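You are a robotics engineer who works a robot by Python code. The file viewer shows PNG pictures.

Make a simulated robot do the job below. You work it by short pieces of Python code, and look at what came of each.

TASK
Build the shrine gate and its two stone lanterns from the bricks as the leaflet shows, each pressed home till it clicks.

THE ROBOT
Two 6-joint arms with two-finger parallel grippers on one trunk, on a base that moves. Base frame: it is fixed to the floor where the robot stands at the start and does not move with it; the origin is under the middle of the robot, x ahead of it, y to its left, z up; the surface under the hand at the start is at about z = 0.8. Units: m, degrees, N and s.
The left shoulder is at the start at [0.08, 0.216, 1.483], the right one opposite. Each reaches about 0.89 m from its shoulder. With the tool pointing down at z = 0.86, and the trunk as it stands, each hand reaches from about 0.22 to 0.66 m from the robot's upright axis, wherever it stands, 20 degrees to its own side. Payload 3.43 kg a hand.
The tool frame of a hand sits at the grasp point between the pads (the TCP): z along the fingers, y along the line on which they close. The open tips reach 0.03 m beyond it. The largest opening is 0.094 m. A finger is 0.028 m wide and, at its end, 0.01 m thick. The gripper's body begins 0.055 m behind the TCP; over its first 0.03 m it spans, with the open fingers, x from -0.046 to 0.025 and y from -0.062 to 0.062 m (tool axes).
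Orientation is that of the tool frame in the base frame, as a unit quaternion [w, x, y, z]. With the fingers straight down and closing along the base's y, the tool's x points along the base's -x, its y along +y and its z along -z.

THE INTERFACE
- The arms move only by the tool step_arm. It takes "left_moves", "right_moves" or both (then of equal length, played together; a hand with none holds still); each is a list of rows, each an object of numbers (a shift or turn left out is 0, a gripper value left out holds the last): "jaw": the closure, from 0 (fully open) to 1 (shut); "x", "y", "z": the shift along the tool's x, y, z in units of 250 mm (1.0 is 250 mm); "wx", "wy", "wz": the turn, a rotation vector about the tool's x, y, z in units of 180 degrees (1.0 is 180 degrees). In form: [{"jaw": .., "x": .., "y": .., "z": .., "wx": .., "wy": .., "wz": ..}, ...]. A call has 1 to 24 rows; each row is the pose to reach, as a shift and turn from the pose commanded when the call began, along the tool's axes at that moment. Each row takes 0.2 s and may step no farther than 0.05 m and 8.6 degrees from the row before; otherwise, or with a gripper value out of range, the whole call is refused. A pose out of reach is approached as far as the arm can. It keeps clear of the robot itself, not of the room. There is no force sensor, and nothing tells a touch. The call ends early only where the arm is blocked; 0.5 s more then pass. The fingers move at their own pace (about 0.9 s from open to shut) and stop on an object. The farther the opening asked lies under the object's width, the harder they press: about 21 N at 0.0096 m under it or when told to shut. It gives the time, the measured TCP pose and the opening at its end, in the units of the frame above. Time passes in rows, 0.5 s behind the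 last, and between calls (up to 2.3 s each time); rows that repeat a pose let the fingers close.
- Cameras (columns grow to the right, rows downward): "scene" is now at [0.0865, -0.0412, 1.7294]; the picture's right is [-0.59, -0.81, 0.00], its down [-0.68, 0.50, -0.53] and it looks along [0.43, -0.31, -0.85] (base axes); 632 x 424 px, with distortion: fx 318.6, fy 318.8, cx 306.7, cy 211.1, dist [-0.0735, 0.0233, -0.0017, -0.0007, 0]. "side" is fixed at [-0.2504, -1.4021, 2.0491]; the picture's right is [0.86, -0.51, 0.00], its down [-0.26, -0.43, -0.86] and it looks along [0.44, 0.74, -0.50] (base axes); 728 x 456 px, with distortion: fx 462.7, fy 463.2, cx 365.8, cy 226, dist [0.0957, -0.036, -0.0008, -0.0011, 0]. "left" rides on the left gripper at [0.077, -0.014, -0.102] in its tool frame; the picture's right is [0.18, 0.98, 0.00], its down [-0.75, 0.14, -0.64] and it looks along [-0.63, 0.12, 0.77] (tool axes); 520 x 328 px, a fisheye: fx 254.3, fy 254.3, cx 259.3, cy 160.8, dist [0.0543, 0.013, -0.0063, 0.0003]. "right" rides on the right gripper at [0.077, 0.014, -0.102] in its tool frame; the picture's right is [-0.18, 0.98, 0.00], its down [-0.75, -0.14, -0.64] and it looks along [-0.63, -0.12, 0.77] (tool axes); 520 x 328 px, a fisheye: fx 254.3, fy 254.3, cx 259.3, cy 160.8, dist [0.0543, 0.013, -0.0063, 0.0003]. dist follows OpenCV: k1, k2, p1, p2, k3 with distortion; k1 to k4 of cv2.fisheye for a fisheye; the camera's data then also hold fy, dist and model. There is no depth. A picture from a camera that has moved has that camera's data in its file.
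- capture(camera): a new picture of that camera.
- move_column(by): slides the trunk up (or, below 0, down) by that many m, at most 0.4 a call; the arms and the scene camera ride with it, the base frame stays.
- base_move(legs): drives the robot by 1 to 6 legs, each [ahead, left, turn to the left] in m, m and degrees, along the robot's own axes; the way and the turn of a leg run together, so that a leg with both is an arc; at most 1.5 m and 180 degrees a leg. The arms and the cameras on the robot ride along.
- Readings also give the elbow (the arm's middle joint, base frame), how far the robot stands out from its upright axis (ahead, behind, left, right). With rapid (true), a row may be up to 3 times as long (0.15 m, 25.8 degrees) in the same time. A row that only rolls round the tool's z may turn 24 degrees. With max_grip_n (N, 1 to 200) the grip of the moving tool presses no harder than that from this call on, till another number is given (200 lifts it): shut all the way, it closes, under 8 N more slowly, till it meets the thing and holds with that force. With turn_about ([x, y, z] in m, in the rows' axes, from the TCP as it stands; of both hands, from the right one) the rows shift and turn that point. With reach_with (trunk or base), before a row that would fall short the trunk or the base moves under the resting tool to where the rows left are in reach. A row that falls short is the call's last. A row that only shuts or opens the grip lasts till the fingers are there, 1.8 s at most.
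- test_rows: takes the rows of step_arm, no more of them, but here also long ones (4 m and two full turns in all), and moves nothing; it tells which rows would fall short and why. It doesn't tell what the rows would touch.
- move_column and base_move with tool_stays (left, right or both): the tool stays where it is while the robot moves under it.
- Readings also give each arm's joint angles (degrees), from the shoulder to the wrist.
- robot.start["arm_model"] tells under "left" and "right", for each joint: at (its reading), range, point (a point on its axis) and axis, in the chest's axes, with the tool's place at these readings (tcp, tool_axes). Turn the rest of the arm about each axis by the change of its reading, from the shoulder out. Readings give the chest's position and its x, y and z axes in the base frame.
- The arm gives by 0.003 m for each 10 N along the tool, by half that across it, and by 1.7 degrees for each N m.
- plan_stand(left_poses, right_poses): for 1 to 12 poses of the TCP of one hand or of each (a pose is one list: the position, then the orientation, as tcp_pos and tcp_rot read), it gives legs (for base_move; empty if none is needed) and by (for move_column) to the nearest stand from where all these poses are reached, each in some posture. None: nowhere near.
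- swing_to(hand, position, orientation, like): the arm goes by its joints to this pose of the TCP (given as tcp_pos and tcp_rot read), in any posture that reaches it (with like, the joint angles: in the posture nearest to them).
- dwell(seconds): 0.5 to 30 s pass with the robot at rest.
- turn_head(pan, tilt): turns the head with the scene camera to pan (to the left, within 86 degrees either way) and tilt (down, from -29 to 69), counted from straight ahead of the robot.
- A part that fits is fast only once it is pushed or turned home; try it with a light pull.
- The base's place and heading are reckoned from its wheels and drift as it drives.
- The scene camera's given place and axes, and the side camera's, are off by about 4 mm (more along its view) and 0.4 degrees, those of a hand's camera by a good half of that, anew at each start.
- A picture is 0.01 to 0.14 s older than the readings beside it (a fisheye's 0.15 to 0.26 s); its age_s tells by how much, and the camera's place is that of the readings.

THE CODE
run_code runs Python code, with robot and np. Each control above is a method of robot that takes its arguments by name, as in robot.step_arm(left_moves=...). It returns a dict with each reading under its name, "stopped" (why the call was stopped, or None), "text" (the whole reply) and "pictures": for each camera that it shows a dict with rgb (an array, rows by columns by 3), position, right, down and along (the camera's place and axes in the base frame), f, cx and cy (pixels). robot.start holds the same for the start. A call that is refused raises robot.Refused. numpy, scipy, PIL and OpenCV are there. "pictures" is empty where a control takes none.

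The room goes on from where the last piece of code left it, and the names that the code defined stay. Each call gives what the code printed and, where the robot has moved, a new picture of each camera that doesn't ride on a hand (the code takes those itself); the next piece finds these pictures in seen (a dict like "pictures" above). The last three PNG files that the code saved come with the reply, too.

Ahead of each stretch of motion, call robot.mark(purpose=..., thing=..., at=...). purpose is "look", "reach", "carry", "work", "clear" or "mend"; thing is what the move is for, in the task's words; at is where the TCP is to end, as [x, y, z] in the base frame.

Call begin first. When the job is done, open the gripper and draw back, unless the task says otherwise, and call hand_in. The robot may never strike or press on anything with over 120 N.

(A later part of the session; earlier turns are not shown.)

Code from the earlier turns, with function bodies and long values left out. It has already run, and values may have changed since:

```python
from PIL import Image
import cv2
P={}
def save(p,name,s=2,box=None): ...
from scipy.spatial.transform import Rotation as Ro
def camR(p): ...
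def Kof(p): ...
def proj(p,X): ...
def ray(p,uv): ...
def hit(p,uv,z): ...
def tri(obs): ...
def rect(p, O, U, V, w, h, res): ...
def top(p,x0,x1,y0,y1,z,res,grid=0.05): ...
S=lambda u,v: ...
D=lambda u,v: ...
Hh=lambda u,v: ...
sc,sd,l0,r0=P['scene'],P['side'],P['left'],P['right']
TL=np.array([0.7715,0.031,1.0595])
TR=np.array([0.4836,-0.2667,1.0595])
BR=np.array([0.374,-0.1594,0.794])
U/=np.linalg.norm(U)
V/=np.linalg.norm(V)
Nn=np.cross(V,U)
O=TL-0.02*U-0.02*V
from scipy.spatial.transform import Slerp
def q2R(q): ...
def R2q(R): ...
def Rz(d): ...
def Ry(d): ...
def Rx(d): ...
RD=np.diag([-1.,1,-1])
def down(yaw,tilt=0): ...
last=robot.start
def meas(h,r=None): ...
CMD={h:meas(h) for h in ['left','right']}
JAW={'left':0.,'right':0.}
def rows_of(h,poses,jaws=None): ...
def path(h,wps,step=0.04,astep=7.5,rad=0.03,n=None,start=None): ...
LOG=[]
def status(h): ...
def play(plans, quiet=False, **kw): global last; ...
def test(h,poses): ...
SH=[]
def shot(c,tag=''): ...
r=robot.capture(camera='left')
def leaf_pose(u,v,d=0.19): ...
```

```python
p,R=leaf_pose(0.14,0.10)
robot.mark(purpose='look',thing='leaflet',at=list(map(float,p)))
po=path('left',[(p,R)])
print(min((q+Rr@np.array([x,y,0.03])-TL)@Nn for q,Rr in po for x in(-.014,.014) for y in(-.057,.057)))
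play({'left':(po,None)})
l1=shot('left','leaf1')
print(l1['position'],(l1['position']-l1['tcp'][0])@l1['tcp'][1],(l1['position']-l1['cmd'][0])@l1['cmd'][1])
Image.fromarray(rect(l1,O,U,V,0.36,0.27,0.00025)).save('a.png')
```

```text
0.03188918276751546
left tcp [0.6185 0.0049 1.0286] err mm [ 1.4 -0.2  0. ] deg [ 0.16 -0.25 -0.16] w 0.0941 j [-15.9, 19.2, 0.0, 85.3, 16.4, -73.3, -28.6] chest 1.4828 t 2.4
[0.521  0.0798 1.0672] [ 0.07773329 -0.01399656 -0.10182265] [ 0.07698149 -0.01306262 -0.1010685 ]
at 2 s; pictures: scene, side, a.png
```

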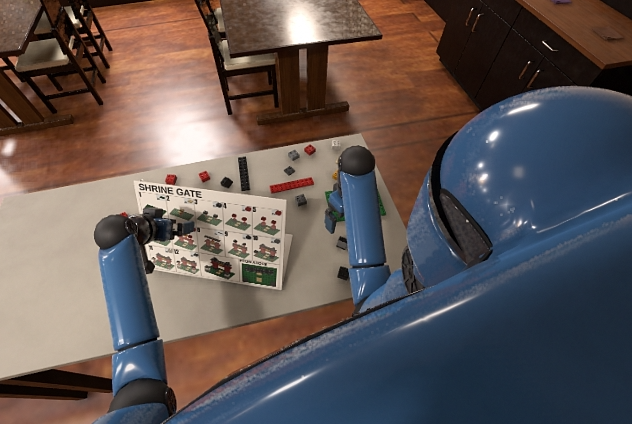

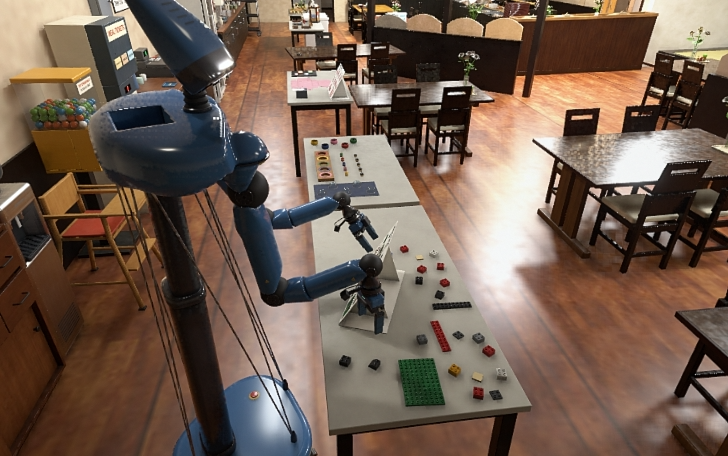

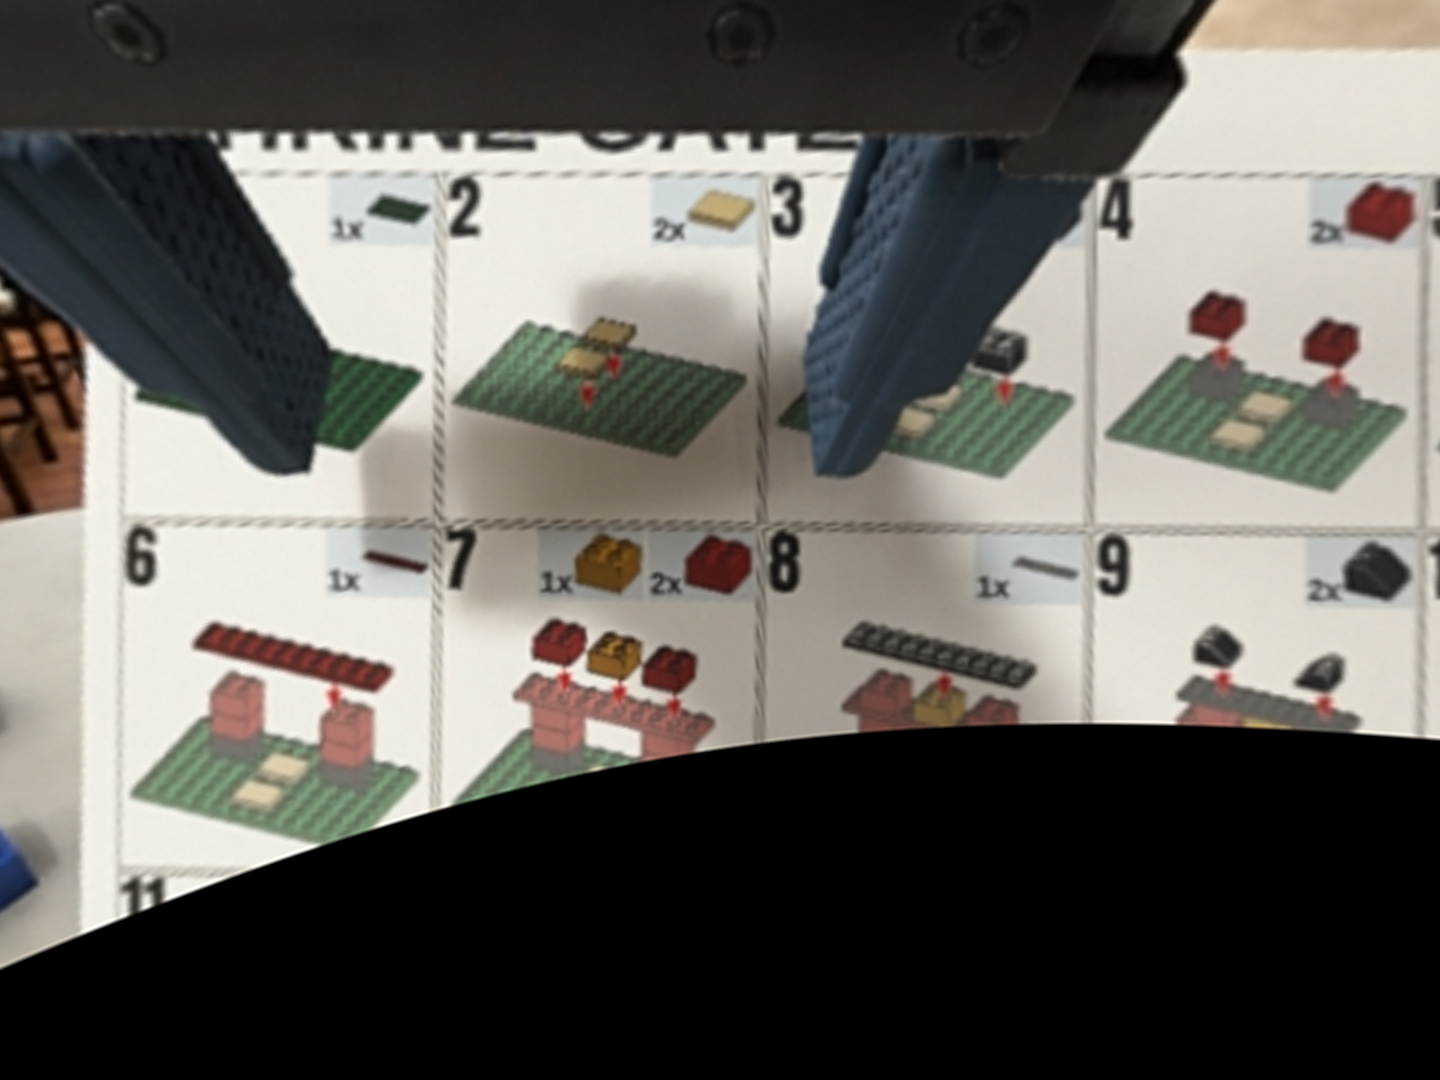

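```python
p,R=leaf_pose(0.315,0.238)
robot.mark(purpose='look',thing='leaflet',at=list(map(float,p)))
play({'left':(path('left',[(p,R)]),None)})
l2=shot('left','leaf2')
print(l2['position'],(l2['position']-l2['tcp'][0])@l2['tcp'][1],(l2['position']-l2['cmd'][0])@l2['cmd'][1])
Image.fromarray(rect(l2,O+0.14*U+0.11*V,U,V,0.31,0.23,0.0002)).save('a.png')
Image.fromarray(rect(l2,O+0.0*U+0.11*V,U,V,0.22,0.23,0.0002)).save('b.png')
```

```text
left tcp [ 0.4459 -0.0735  0.9081] err mm [ 0.  -0.8 -1. ] deg [ 0.14 -0.21 -0.02] w 0.0941 j [-36.4, -0.6, 0.0, 89.2, 5.2, -53.8, -9.5] chest 1.4828 t 4.2
[3.506e-01 6.000e-04 9.461e-01] [ 0.07639883 -0.01277285 -0.10008483] [ 0.07659374 -0.01345386 -0.09883621]
at 4 s; pictures: scene, side, a.png, b.png
```

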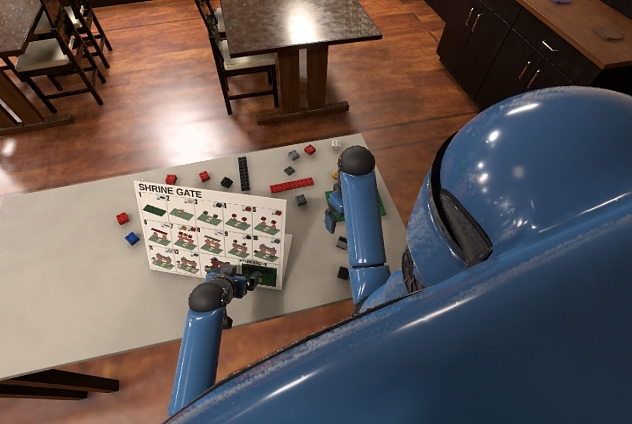

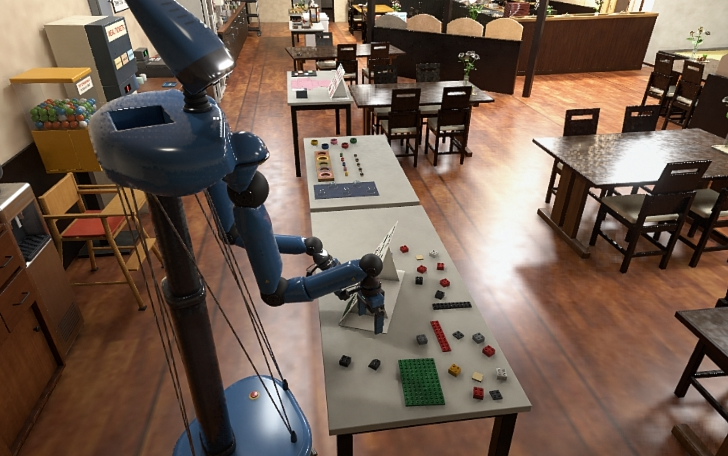

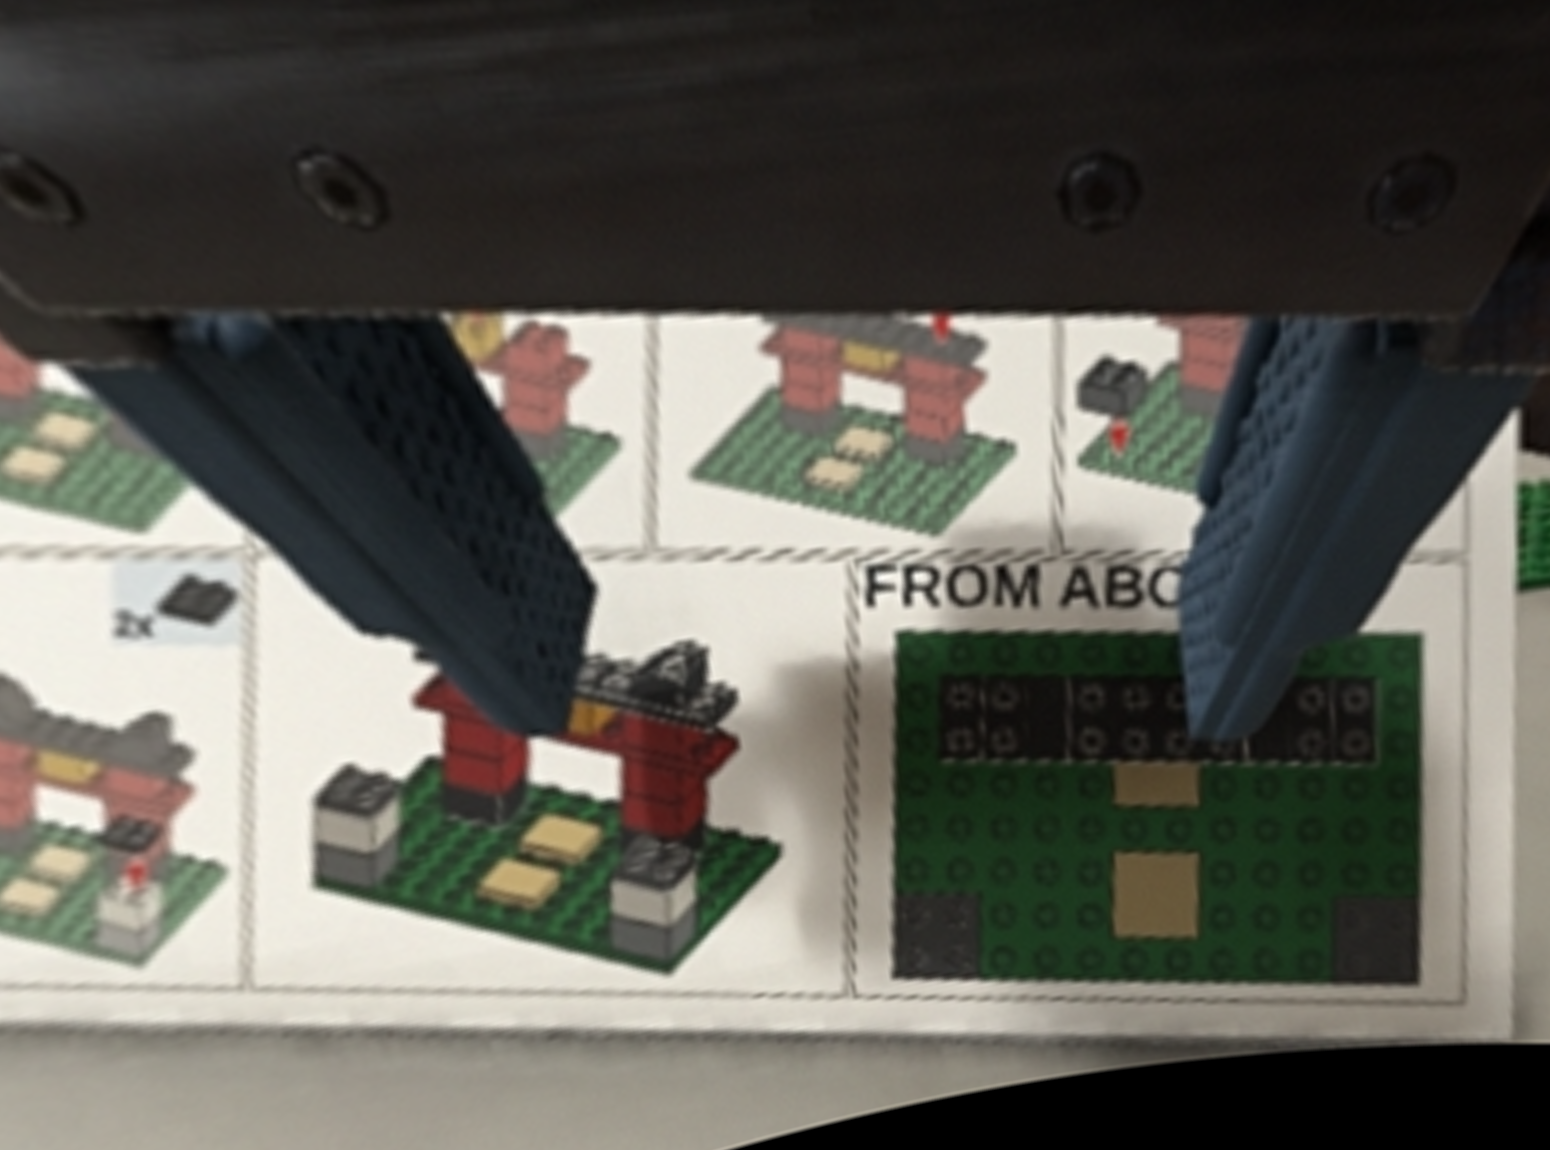

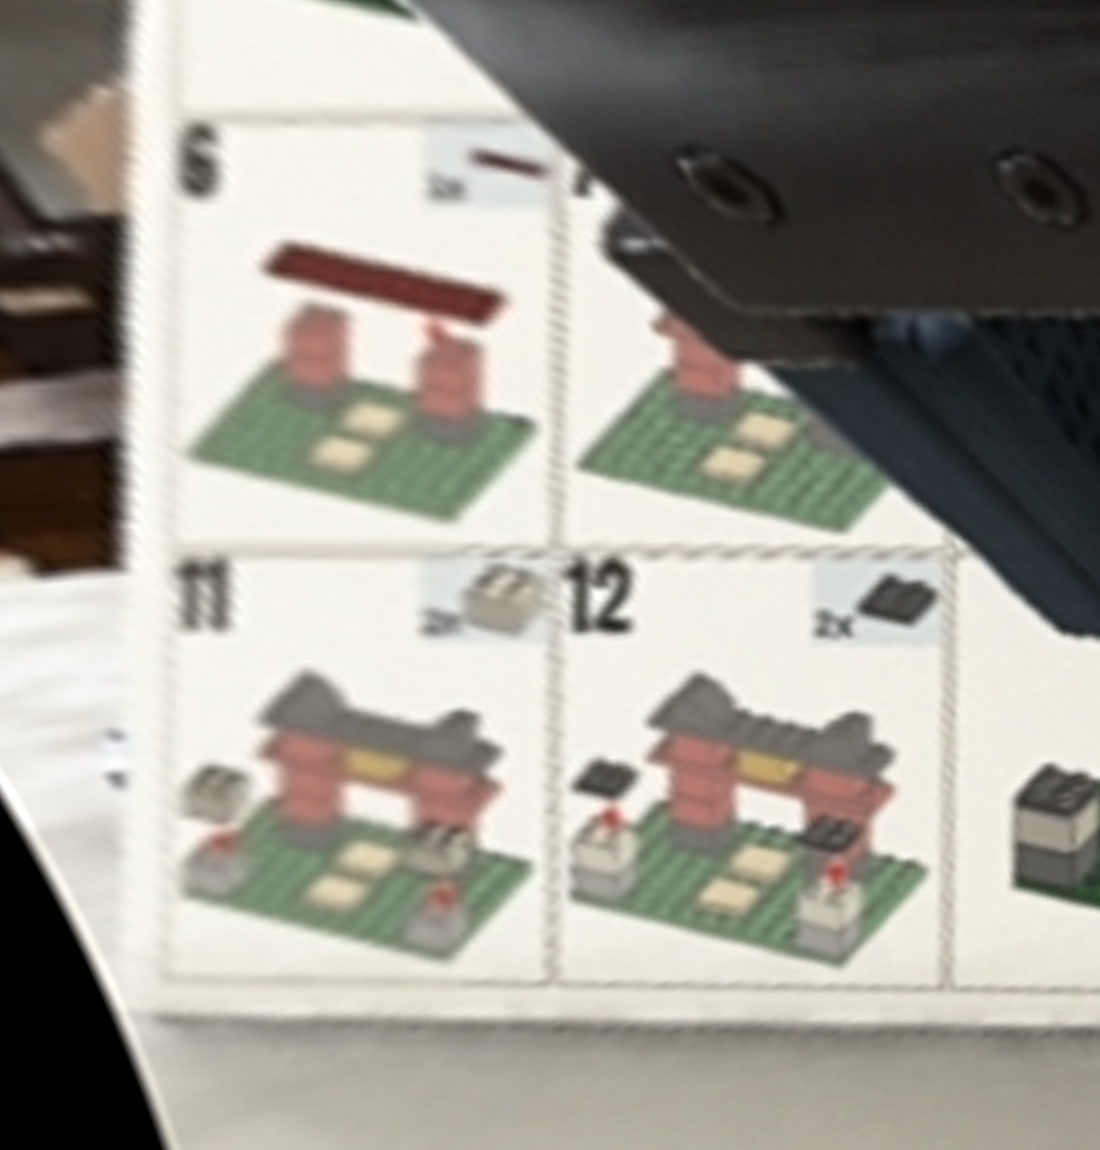

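```python
PB=0.016;HB=0.0192;HP=0.0064
MODEL=[('tile',5,1,2,2,0,HP),('tile',5,4,2,2,0,HP)]
for c in (2,8):
    for k in range(3): MODEL.append(('b',c,5,2,2,k*HB,HB))
MODEL+=[('rp',1,5,10,2,3*HB,HP)]+[('b',c,5,2,2,3*HB+HP,HB) for c in(2,5,8)]+[('kp',1,5,10,2,4*HB+HP,HP)]
for c in(0,10): MODEL+=[('b',c,0,2,2,0,HB),('b',c,0,2,2,HB,HB),('p',c,0,2,2,2*HB,HP)]
def overlay(im,FL,FR,BRr,parts,s=1):
    FL,FR,BRr=[np.array(x,float) for x in(FL,FR,BRr)]
    ex=(FR-FL)/0.192;ey=(BRr-FR)/0.128
    sc_=np.hypot(ex[0],ey[0]);se=np.hypot(ex[1],ey[1])/sc_;ez=np.array([0,-sc_*np.sqrt(1-se**2)])
    im=im.copy()
    for _,c,r,w,d,z,h in parts:
        f=lambda i,j,k:tuple(int(v) for v in(FL+ex*(c+i*w)*PB+ey*(r+j*d)*PB+ez*(z+k*h+HP)))
        for a,b in [((0,0,0),(1,0,0)),((1,0,0),(1,1,0)),((0,0,0),(0,0,1)),((1,0,0),(1,0,1)),((1,1,0),(1,1,1)),((0,0,1),(1,0,1)),((1,0,1),(1,1,1))]:
            cv2.line(im,f(*a),f(*b),(0,255,255),1)
    return im
im=rect(l2,O+0.14*U+0.11*V+0.05*U+0.11*V,U,V,0.12,0.10,0.0001)
T=lambda x,y:(2*x-500,2*y-1100)
Image.fromarray(overlay(im,T(314,887),T(667,975),T(782,855),MODEL)).save('a.png')
im=rect(l1,O+0.025*U+0.13*V,U,V,0.17,0.09,0.0001)
T=lambda x,y:(2.5*x-250,2.5*y-1300)
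Image.fromarray(im).save('b.png')
im=rect(l1,O+0.27*U+0.04*V,U,V,0.09,0.15,0.00012)
im2=rect(l0,O+0.27*U+0.04*V,U,V,0.09,0.15,0.00012)
Image.fromarray(np.hstack([im,im2])).save('c.png')
```

```text
at 4 s; pictures: a.png, b.png, c.png
```

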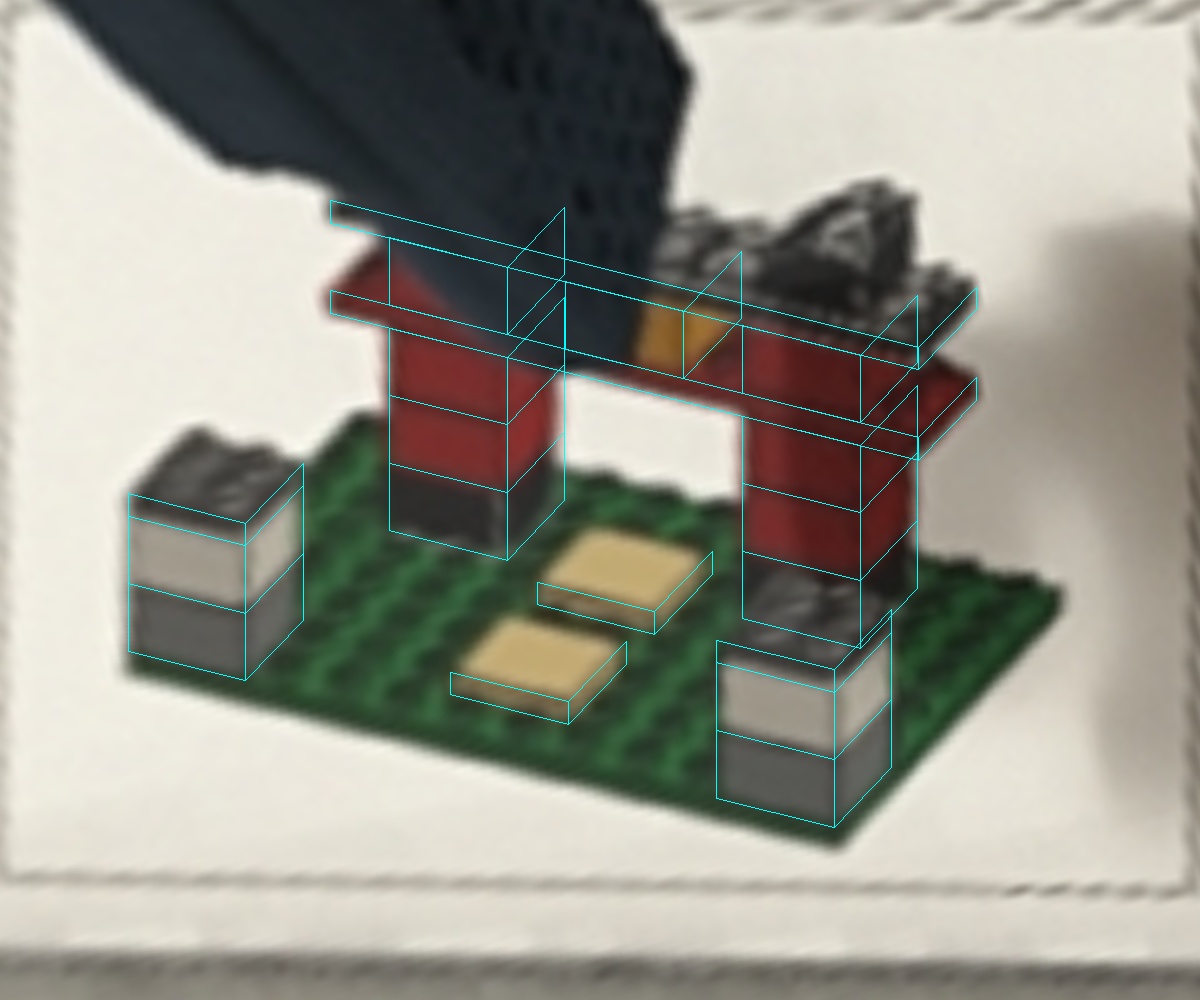

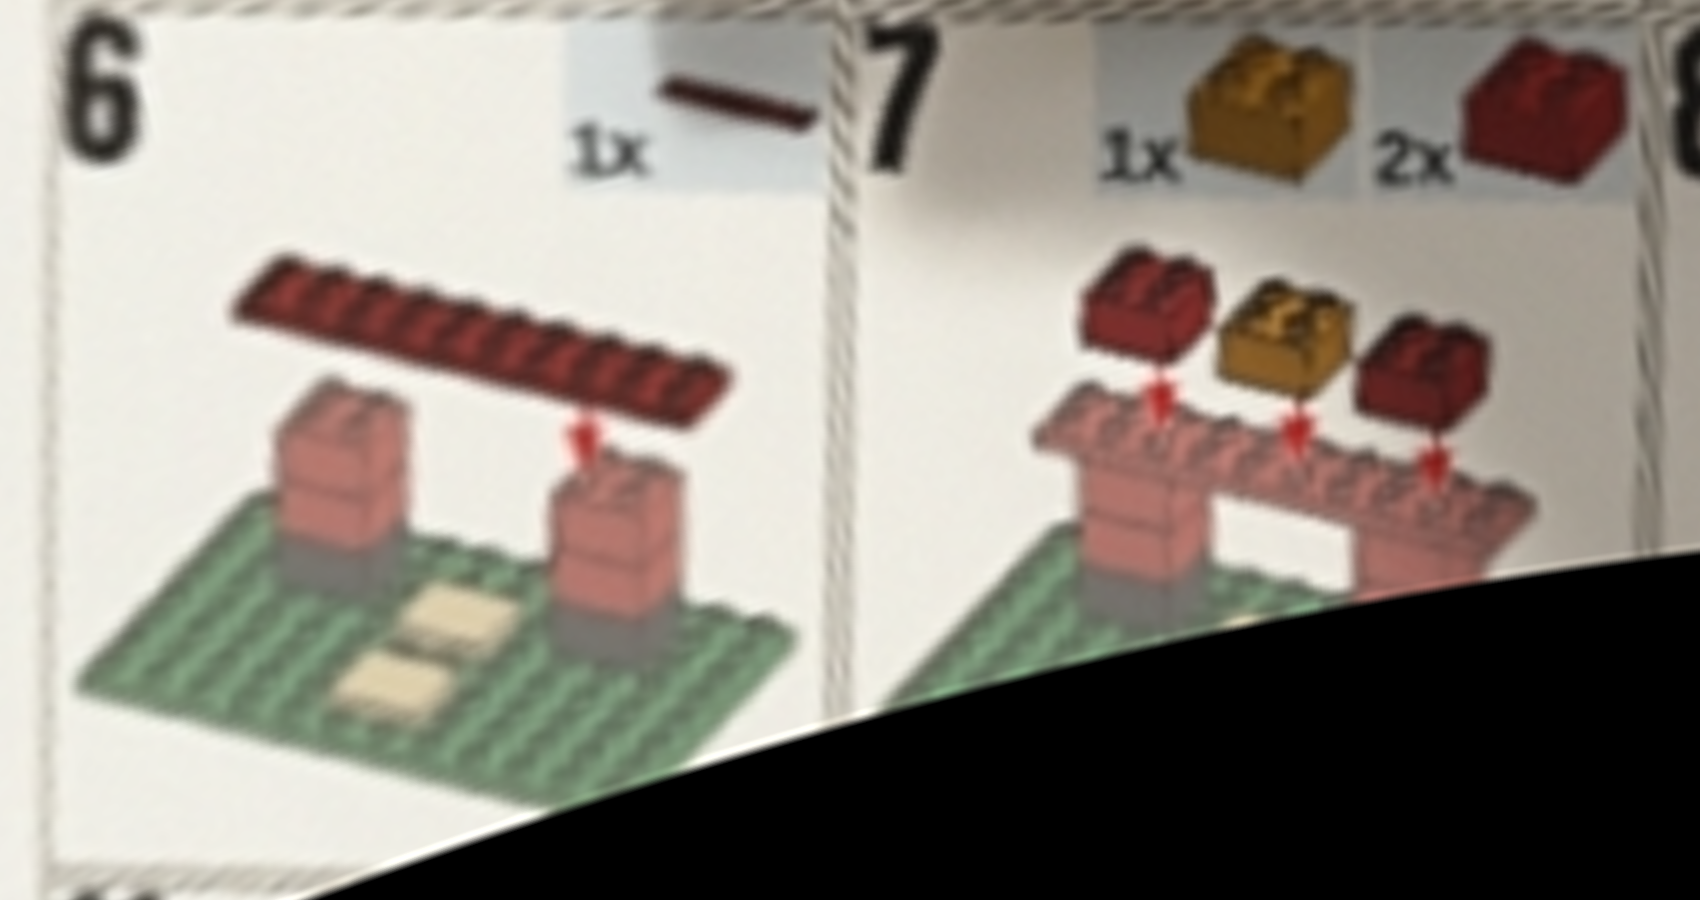

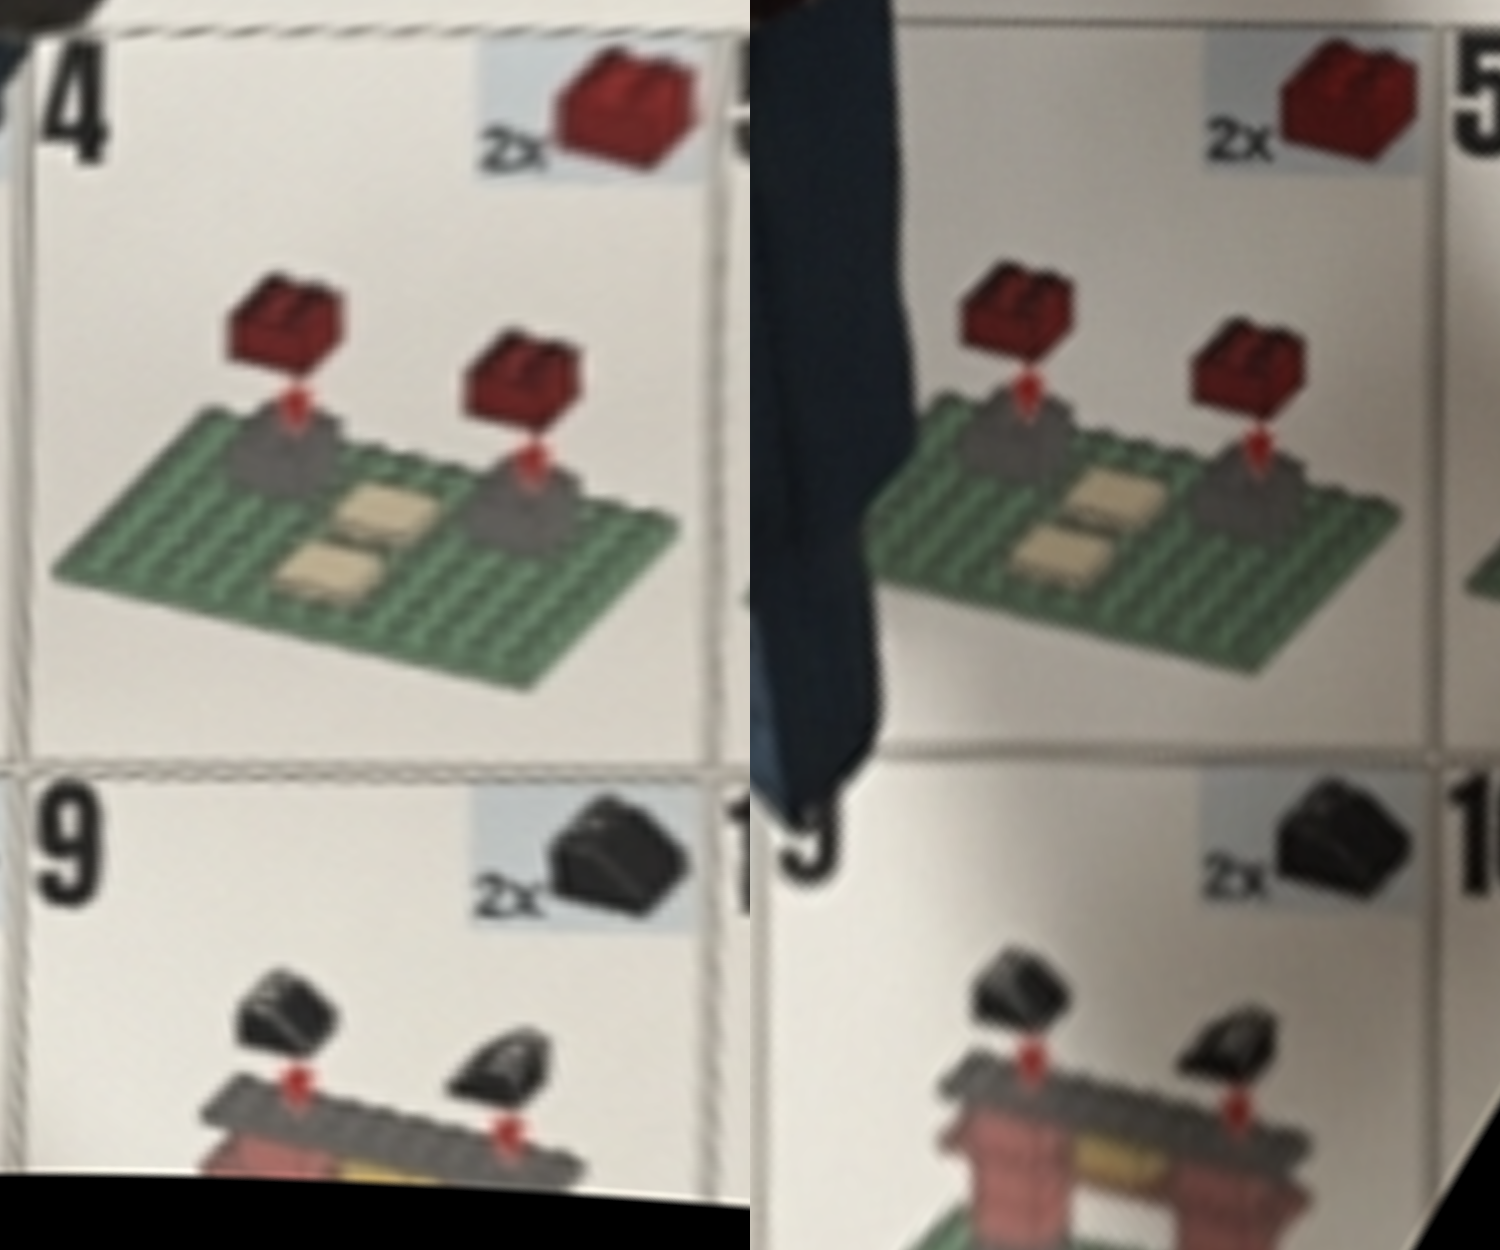

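```python
A_=np.array([np.cos(np.radians(-22)),np.sin(np.radians(-22)),0]);B_=np.array([-A_[1],A_[0],0])
ab=lambda X:np.round(np.stack([np.atleast_2d(X)@A_,np.atleast_2d(X)@B_,np.atleast_2d(X)[:,2]],1),3)
X,e=tri([(sc,(230,57)),(sd,(676,312))]);print('dining corner',ab(X),e)
print('dining corner 2',ab(hit(sc,[(382,36)],X[2])))
print('cabinet',ab(hit(sc,[(480,108),(437,57)],0)))
print('table corners',ab(hit(sd,[D(1108,980),D(97,1102),(311,212),(421,206)],0.795)))
print('legs',ab(hit(sd,[(337,436),(352,435),(497,418),(517,415)],0.73)))
robot.mark(purpose='look',thing='floor round the table',at=list(map(float,CMD['right'][0])))
last=robot.turn_head(pan=-86,tilt=42)
s1=shot('scene')
save(s1,'a.png',2)
def topab(p,a0,a1,b0,b1,z,res,g=0.25):
    im=rect(p,a1*A_+b1*B_+[0,0,z],-B_,-A_,b1-b0,a1-a0,res).copy()
    for x in np.arange(np.ceil(a0/g)*g,a1,g):
        v=int(round((a1-x)/res)); cv2.line(im,(0,v),(12,v),(255,255,0),1);cv2.putText(im,'%.2f'%x,(14,v+4),0,0.4,(255,255,0),1)
    for y in np.arange(np.ceil(b0/g)*g,b1,g):
        u=int(round((b1-y)/res)); cv2.line(im,(u,0),(u,12),(255,255,0),1);cv2.putText(im,'%.2f'%y,(u-16,24),0,0.4,(255,255,0),1)
    return im
Image.fromarray(topab(s1,-1,2.5,-2.8,0.5,0,0.004)).save('b.png')
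```

```text
dining corner [[1.898 0.006 0.652]] [0.9237867704316871, 1.1324639111206394]
dining corner 2 [[ 1.888 -0.947  0.652]]
cabinet [[ 1.766 -1.91   0.   ]
 [ 2.512 -1.896  0.   ]]
table corners [[ 0.972 -0.474  0.795]
 [ 0.326 -0.466  0.795]
 [ 0.345  0.933  0.795]
 [ 0.979  0.907  0.795]]
legs [[ 0.351 -0.443  0.73 ]
 [ 0.398 -0.447  0.73 ]
 [ 0.875 -0.457  0.73 ]
 [ 0.944 -0.455  0.73 ]]
at 6 s; pictures: scene, side, a.png, b.png
```

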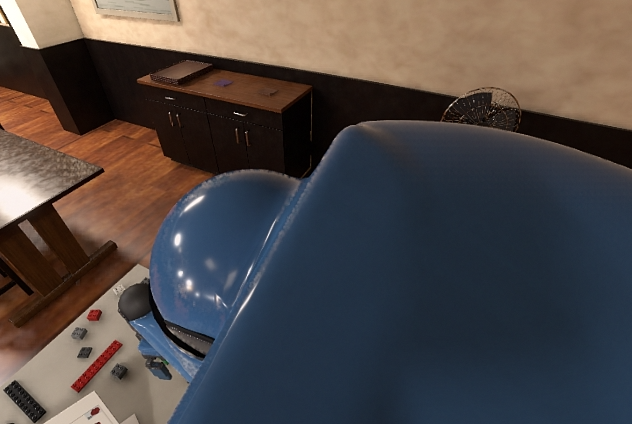

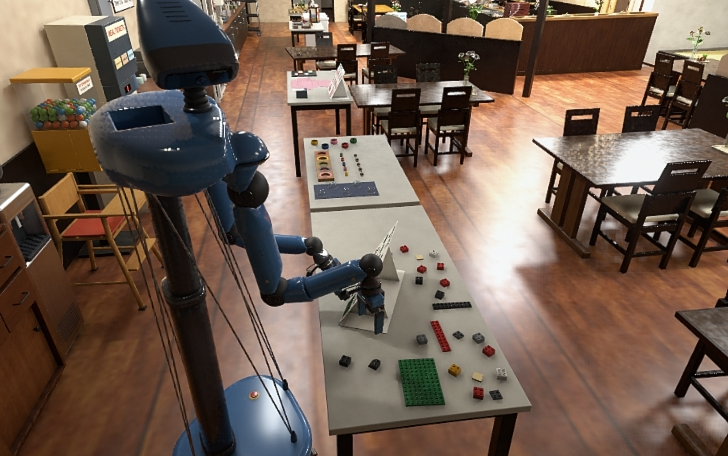

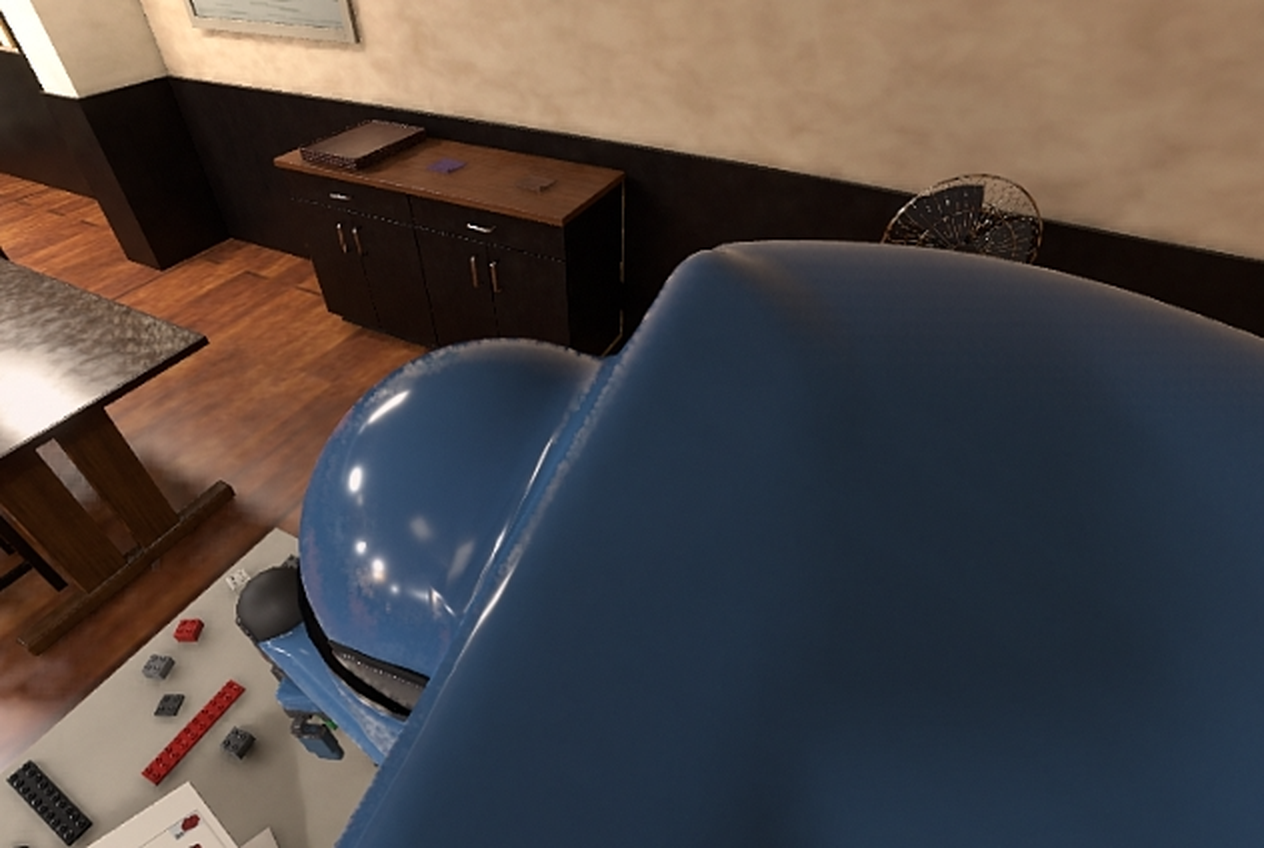

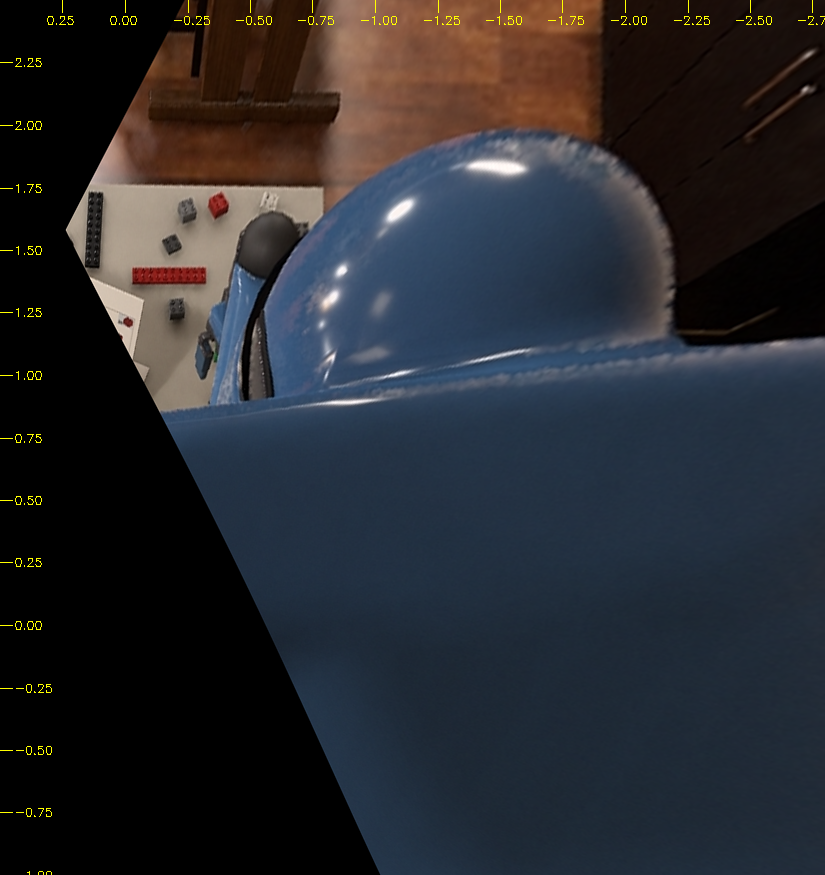

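```python
Image.fromarray(topab(r0,-1,2.5,-2.8,0.5,0,0.004)).save('b.png')
def top2(p,c,half,z,res,yaw=0):
    f=Rz(yaw)@[1,0,0];l=Rz(yaw)@[0,1,0]
    return rect(p,np.array([c[0],c[1],z])+half*f+half*l,-l,-f,2*half,2*half,res)
Image.fromarray(np.hstack([top2(r0,(0.477,-0.55),0.13,0.803,0.0004,-25),top2(sd,(0.477,-0.55),0.13,0.803,0.0004,-25)])).save('a.png')
Image.fromarray(np.hstack([top2(s,(0.33,-0.37),0.09,0.81,0.0004,0) for s in (sc,sd,r0)])).save('c.png')
```

```text
at 6 s; pictures: b.png, a.png, c.png
```

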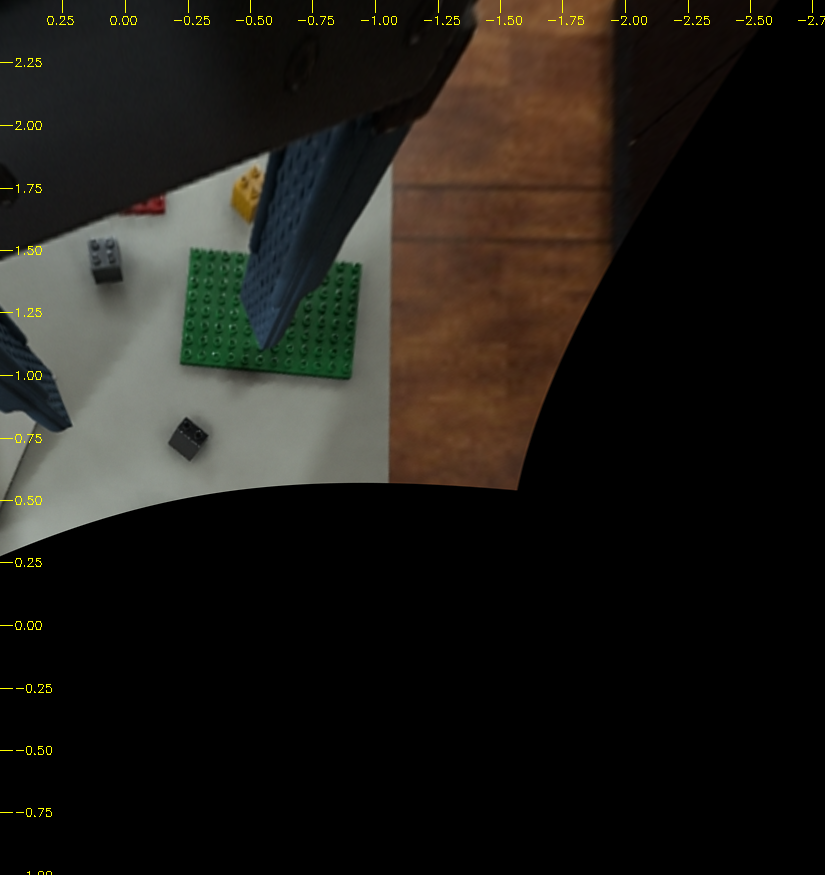

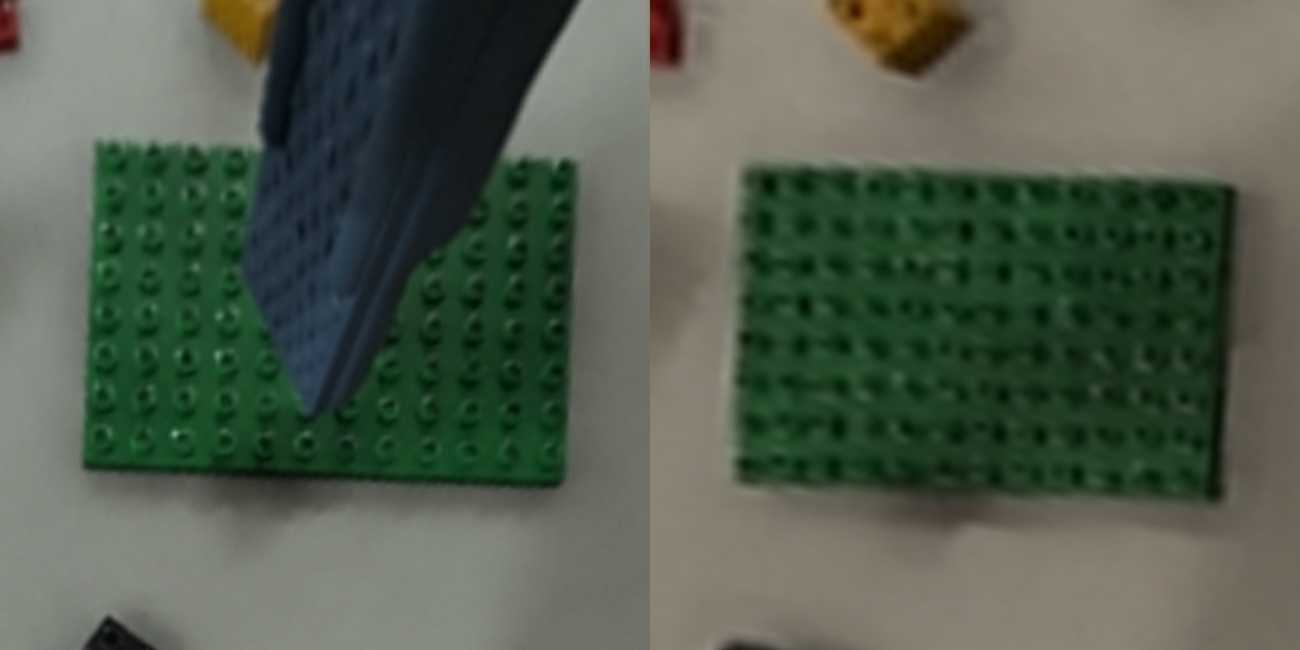

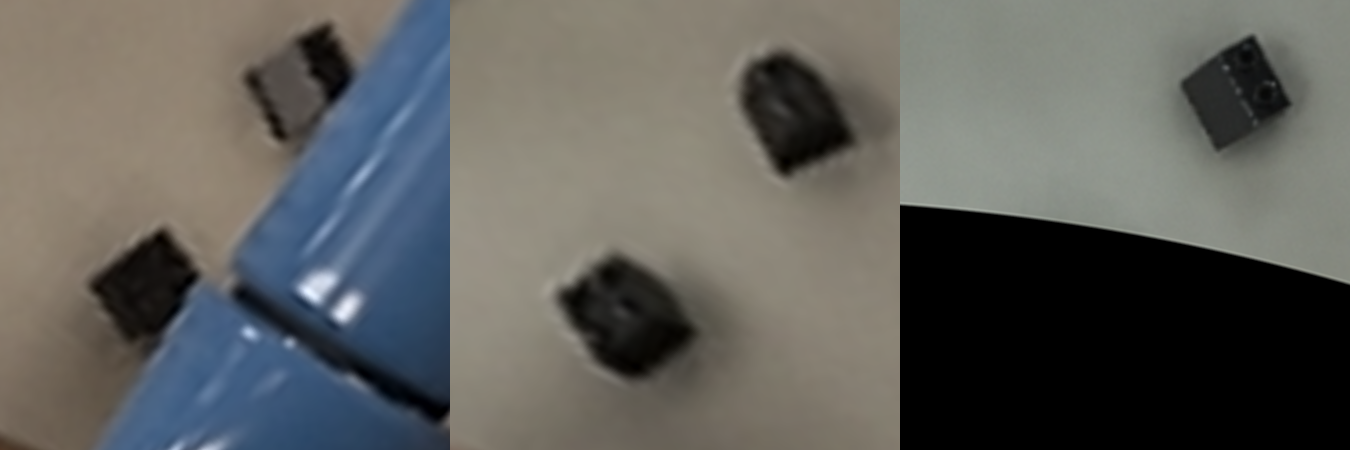

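```python
def chest(r): return np.array(r['chest position'],float),np.array(r['chest axes'],float)
def heading(r):
    x=np.array(r['chest axes'][0]);return np.degrees(np.arctan2(x[1],x[0]))
def ride(fn,**kw):
    global last
    c0,h0=np.array(last['chest position']),heading(last)
    last=fn(**kw);LOG.append({k:v for k,v in last.items() if k!='pictures'})
    c1,h1=np.array(last['chest position']),heading(last)
    Rr=Rz(h1-h0)
    for h in CMD: CMD[h]=(c1+Rr@(CMD[h][0]-c0),Rr@CMD[h][1])
    print('stopped',last['stopped'],'robot',last['robot x, y, heading'],'chest',c1,round(h1,2),'out',last['stands out'])
    for h in CMD: status(h)
    return last
robot.mark(purpose='reach',thing='black brick',at=[0.305,-0.338,0.87])
po=path('left',[((0.40,0.03,1.0),down(20))])
print(min((q+Rr@np.array([x,y,0.03])-TL)@Nn for q,Rr in po for x in(-.014,.014) for y in(-.057,.057)))
print(test('left',po))
play({'left':(po,None)})
last=robot.turn_head(pan=-10,tilt=58)
ride(robot.base_move,legs=[[-0.15,-0.371,0]])
r1=shot('right');l3=shot('left');s2=shot('scene')
save(l3,'l.png',2.5);save(r1,'r.png',2.5)
```

```text
0.03702005429226407
every row is in reach
left tcp [0.4016 0.029  1.0019] err mm [ 1.6 -1.   1.9] deg [ 0.25 -0.07  0.15] w 0.0941 j [-30.2, 4.2, 0.0, 107.6, -0.1, -111.8, 50.2] chest 1.4828 t 8.3
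stopped None robot [-0.1506, -0.3742, 0.5] chest [-0.1493 -0.3717  1.4819] 0.41 out [0.455, 0.392, 0.379, 0.453]
left tcp [ 0.2527 -0.3384  1.0003] err mm [2.2 0.4 1.2] deg [ 0.11  0.02 -0.01] w 0.0941 j [-30.2, 4.2, 0.0, 107.5, -0.2, -111.7, 50.1] chest 1.4819 t 13.6
right tcp [ 0.2311 -0.7609  1.015 ] err mm [-1.6  0.3  2.5] deg [-0.11  0.11  0.05] w 0.0942 j [30.5, 0.9, 0.0, 113.6, 0.0, -114.5, -30.4] chest 1.4819 t 13.6
at 14 s; pictures: scene, side, l.png, r.png
```

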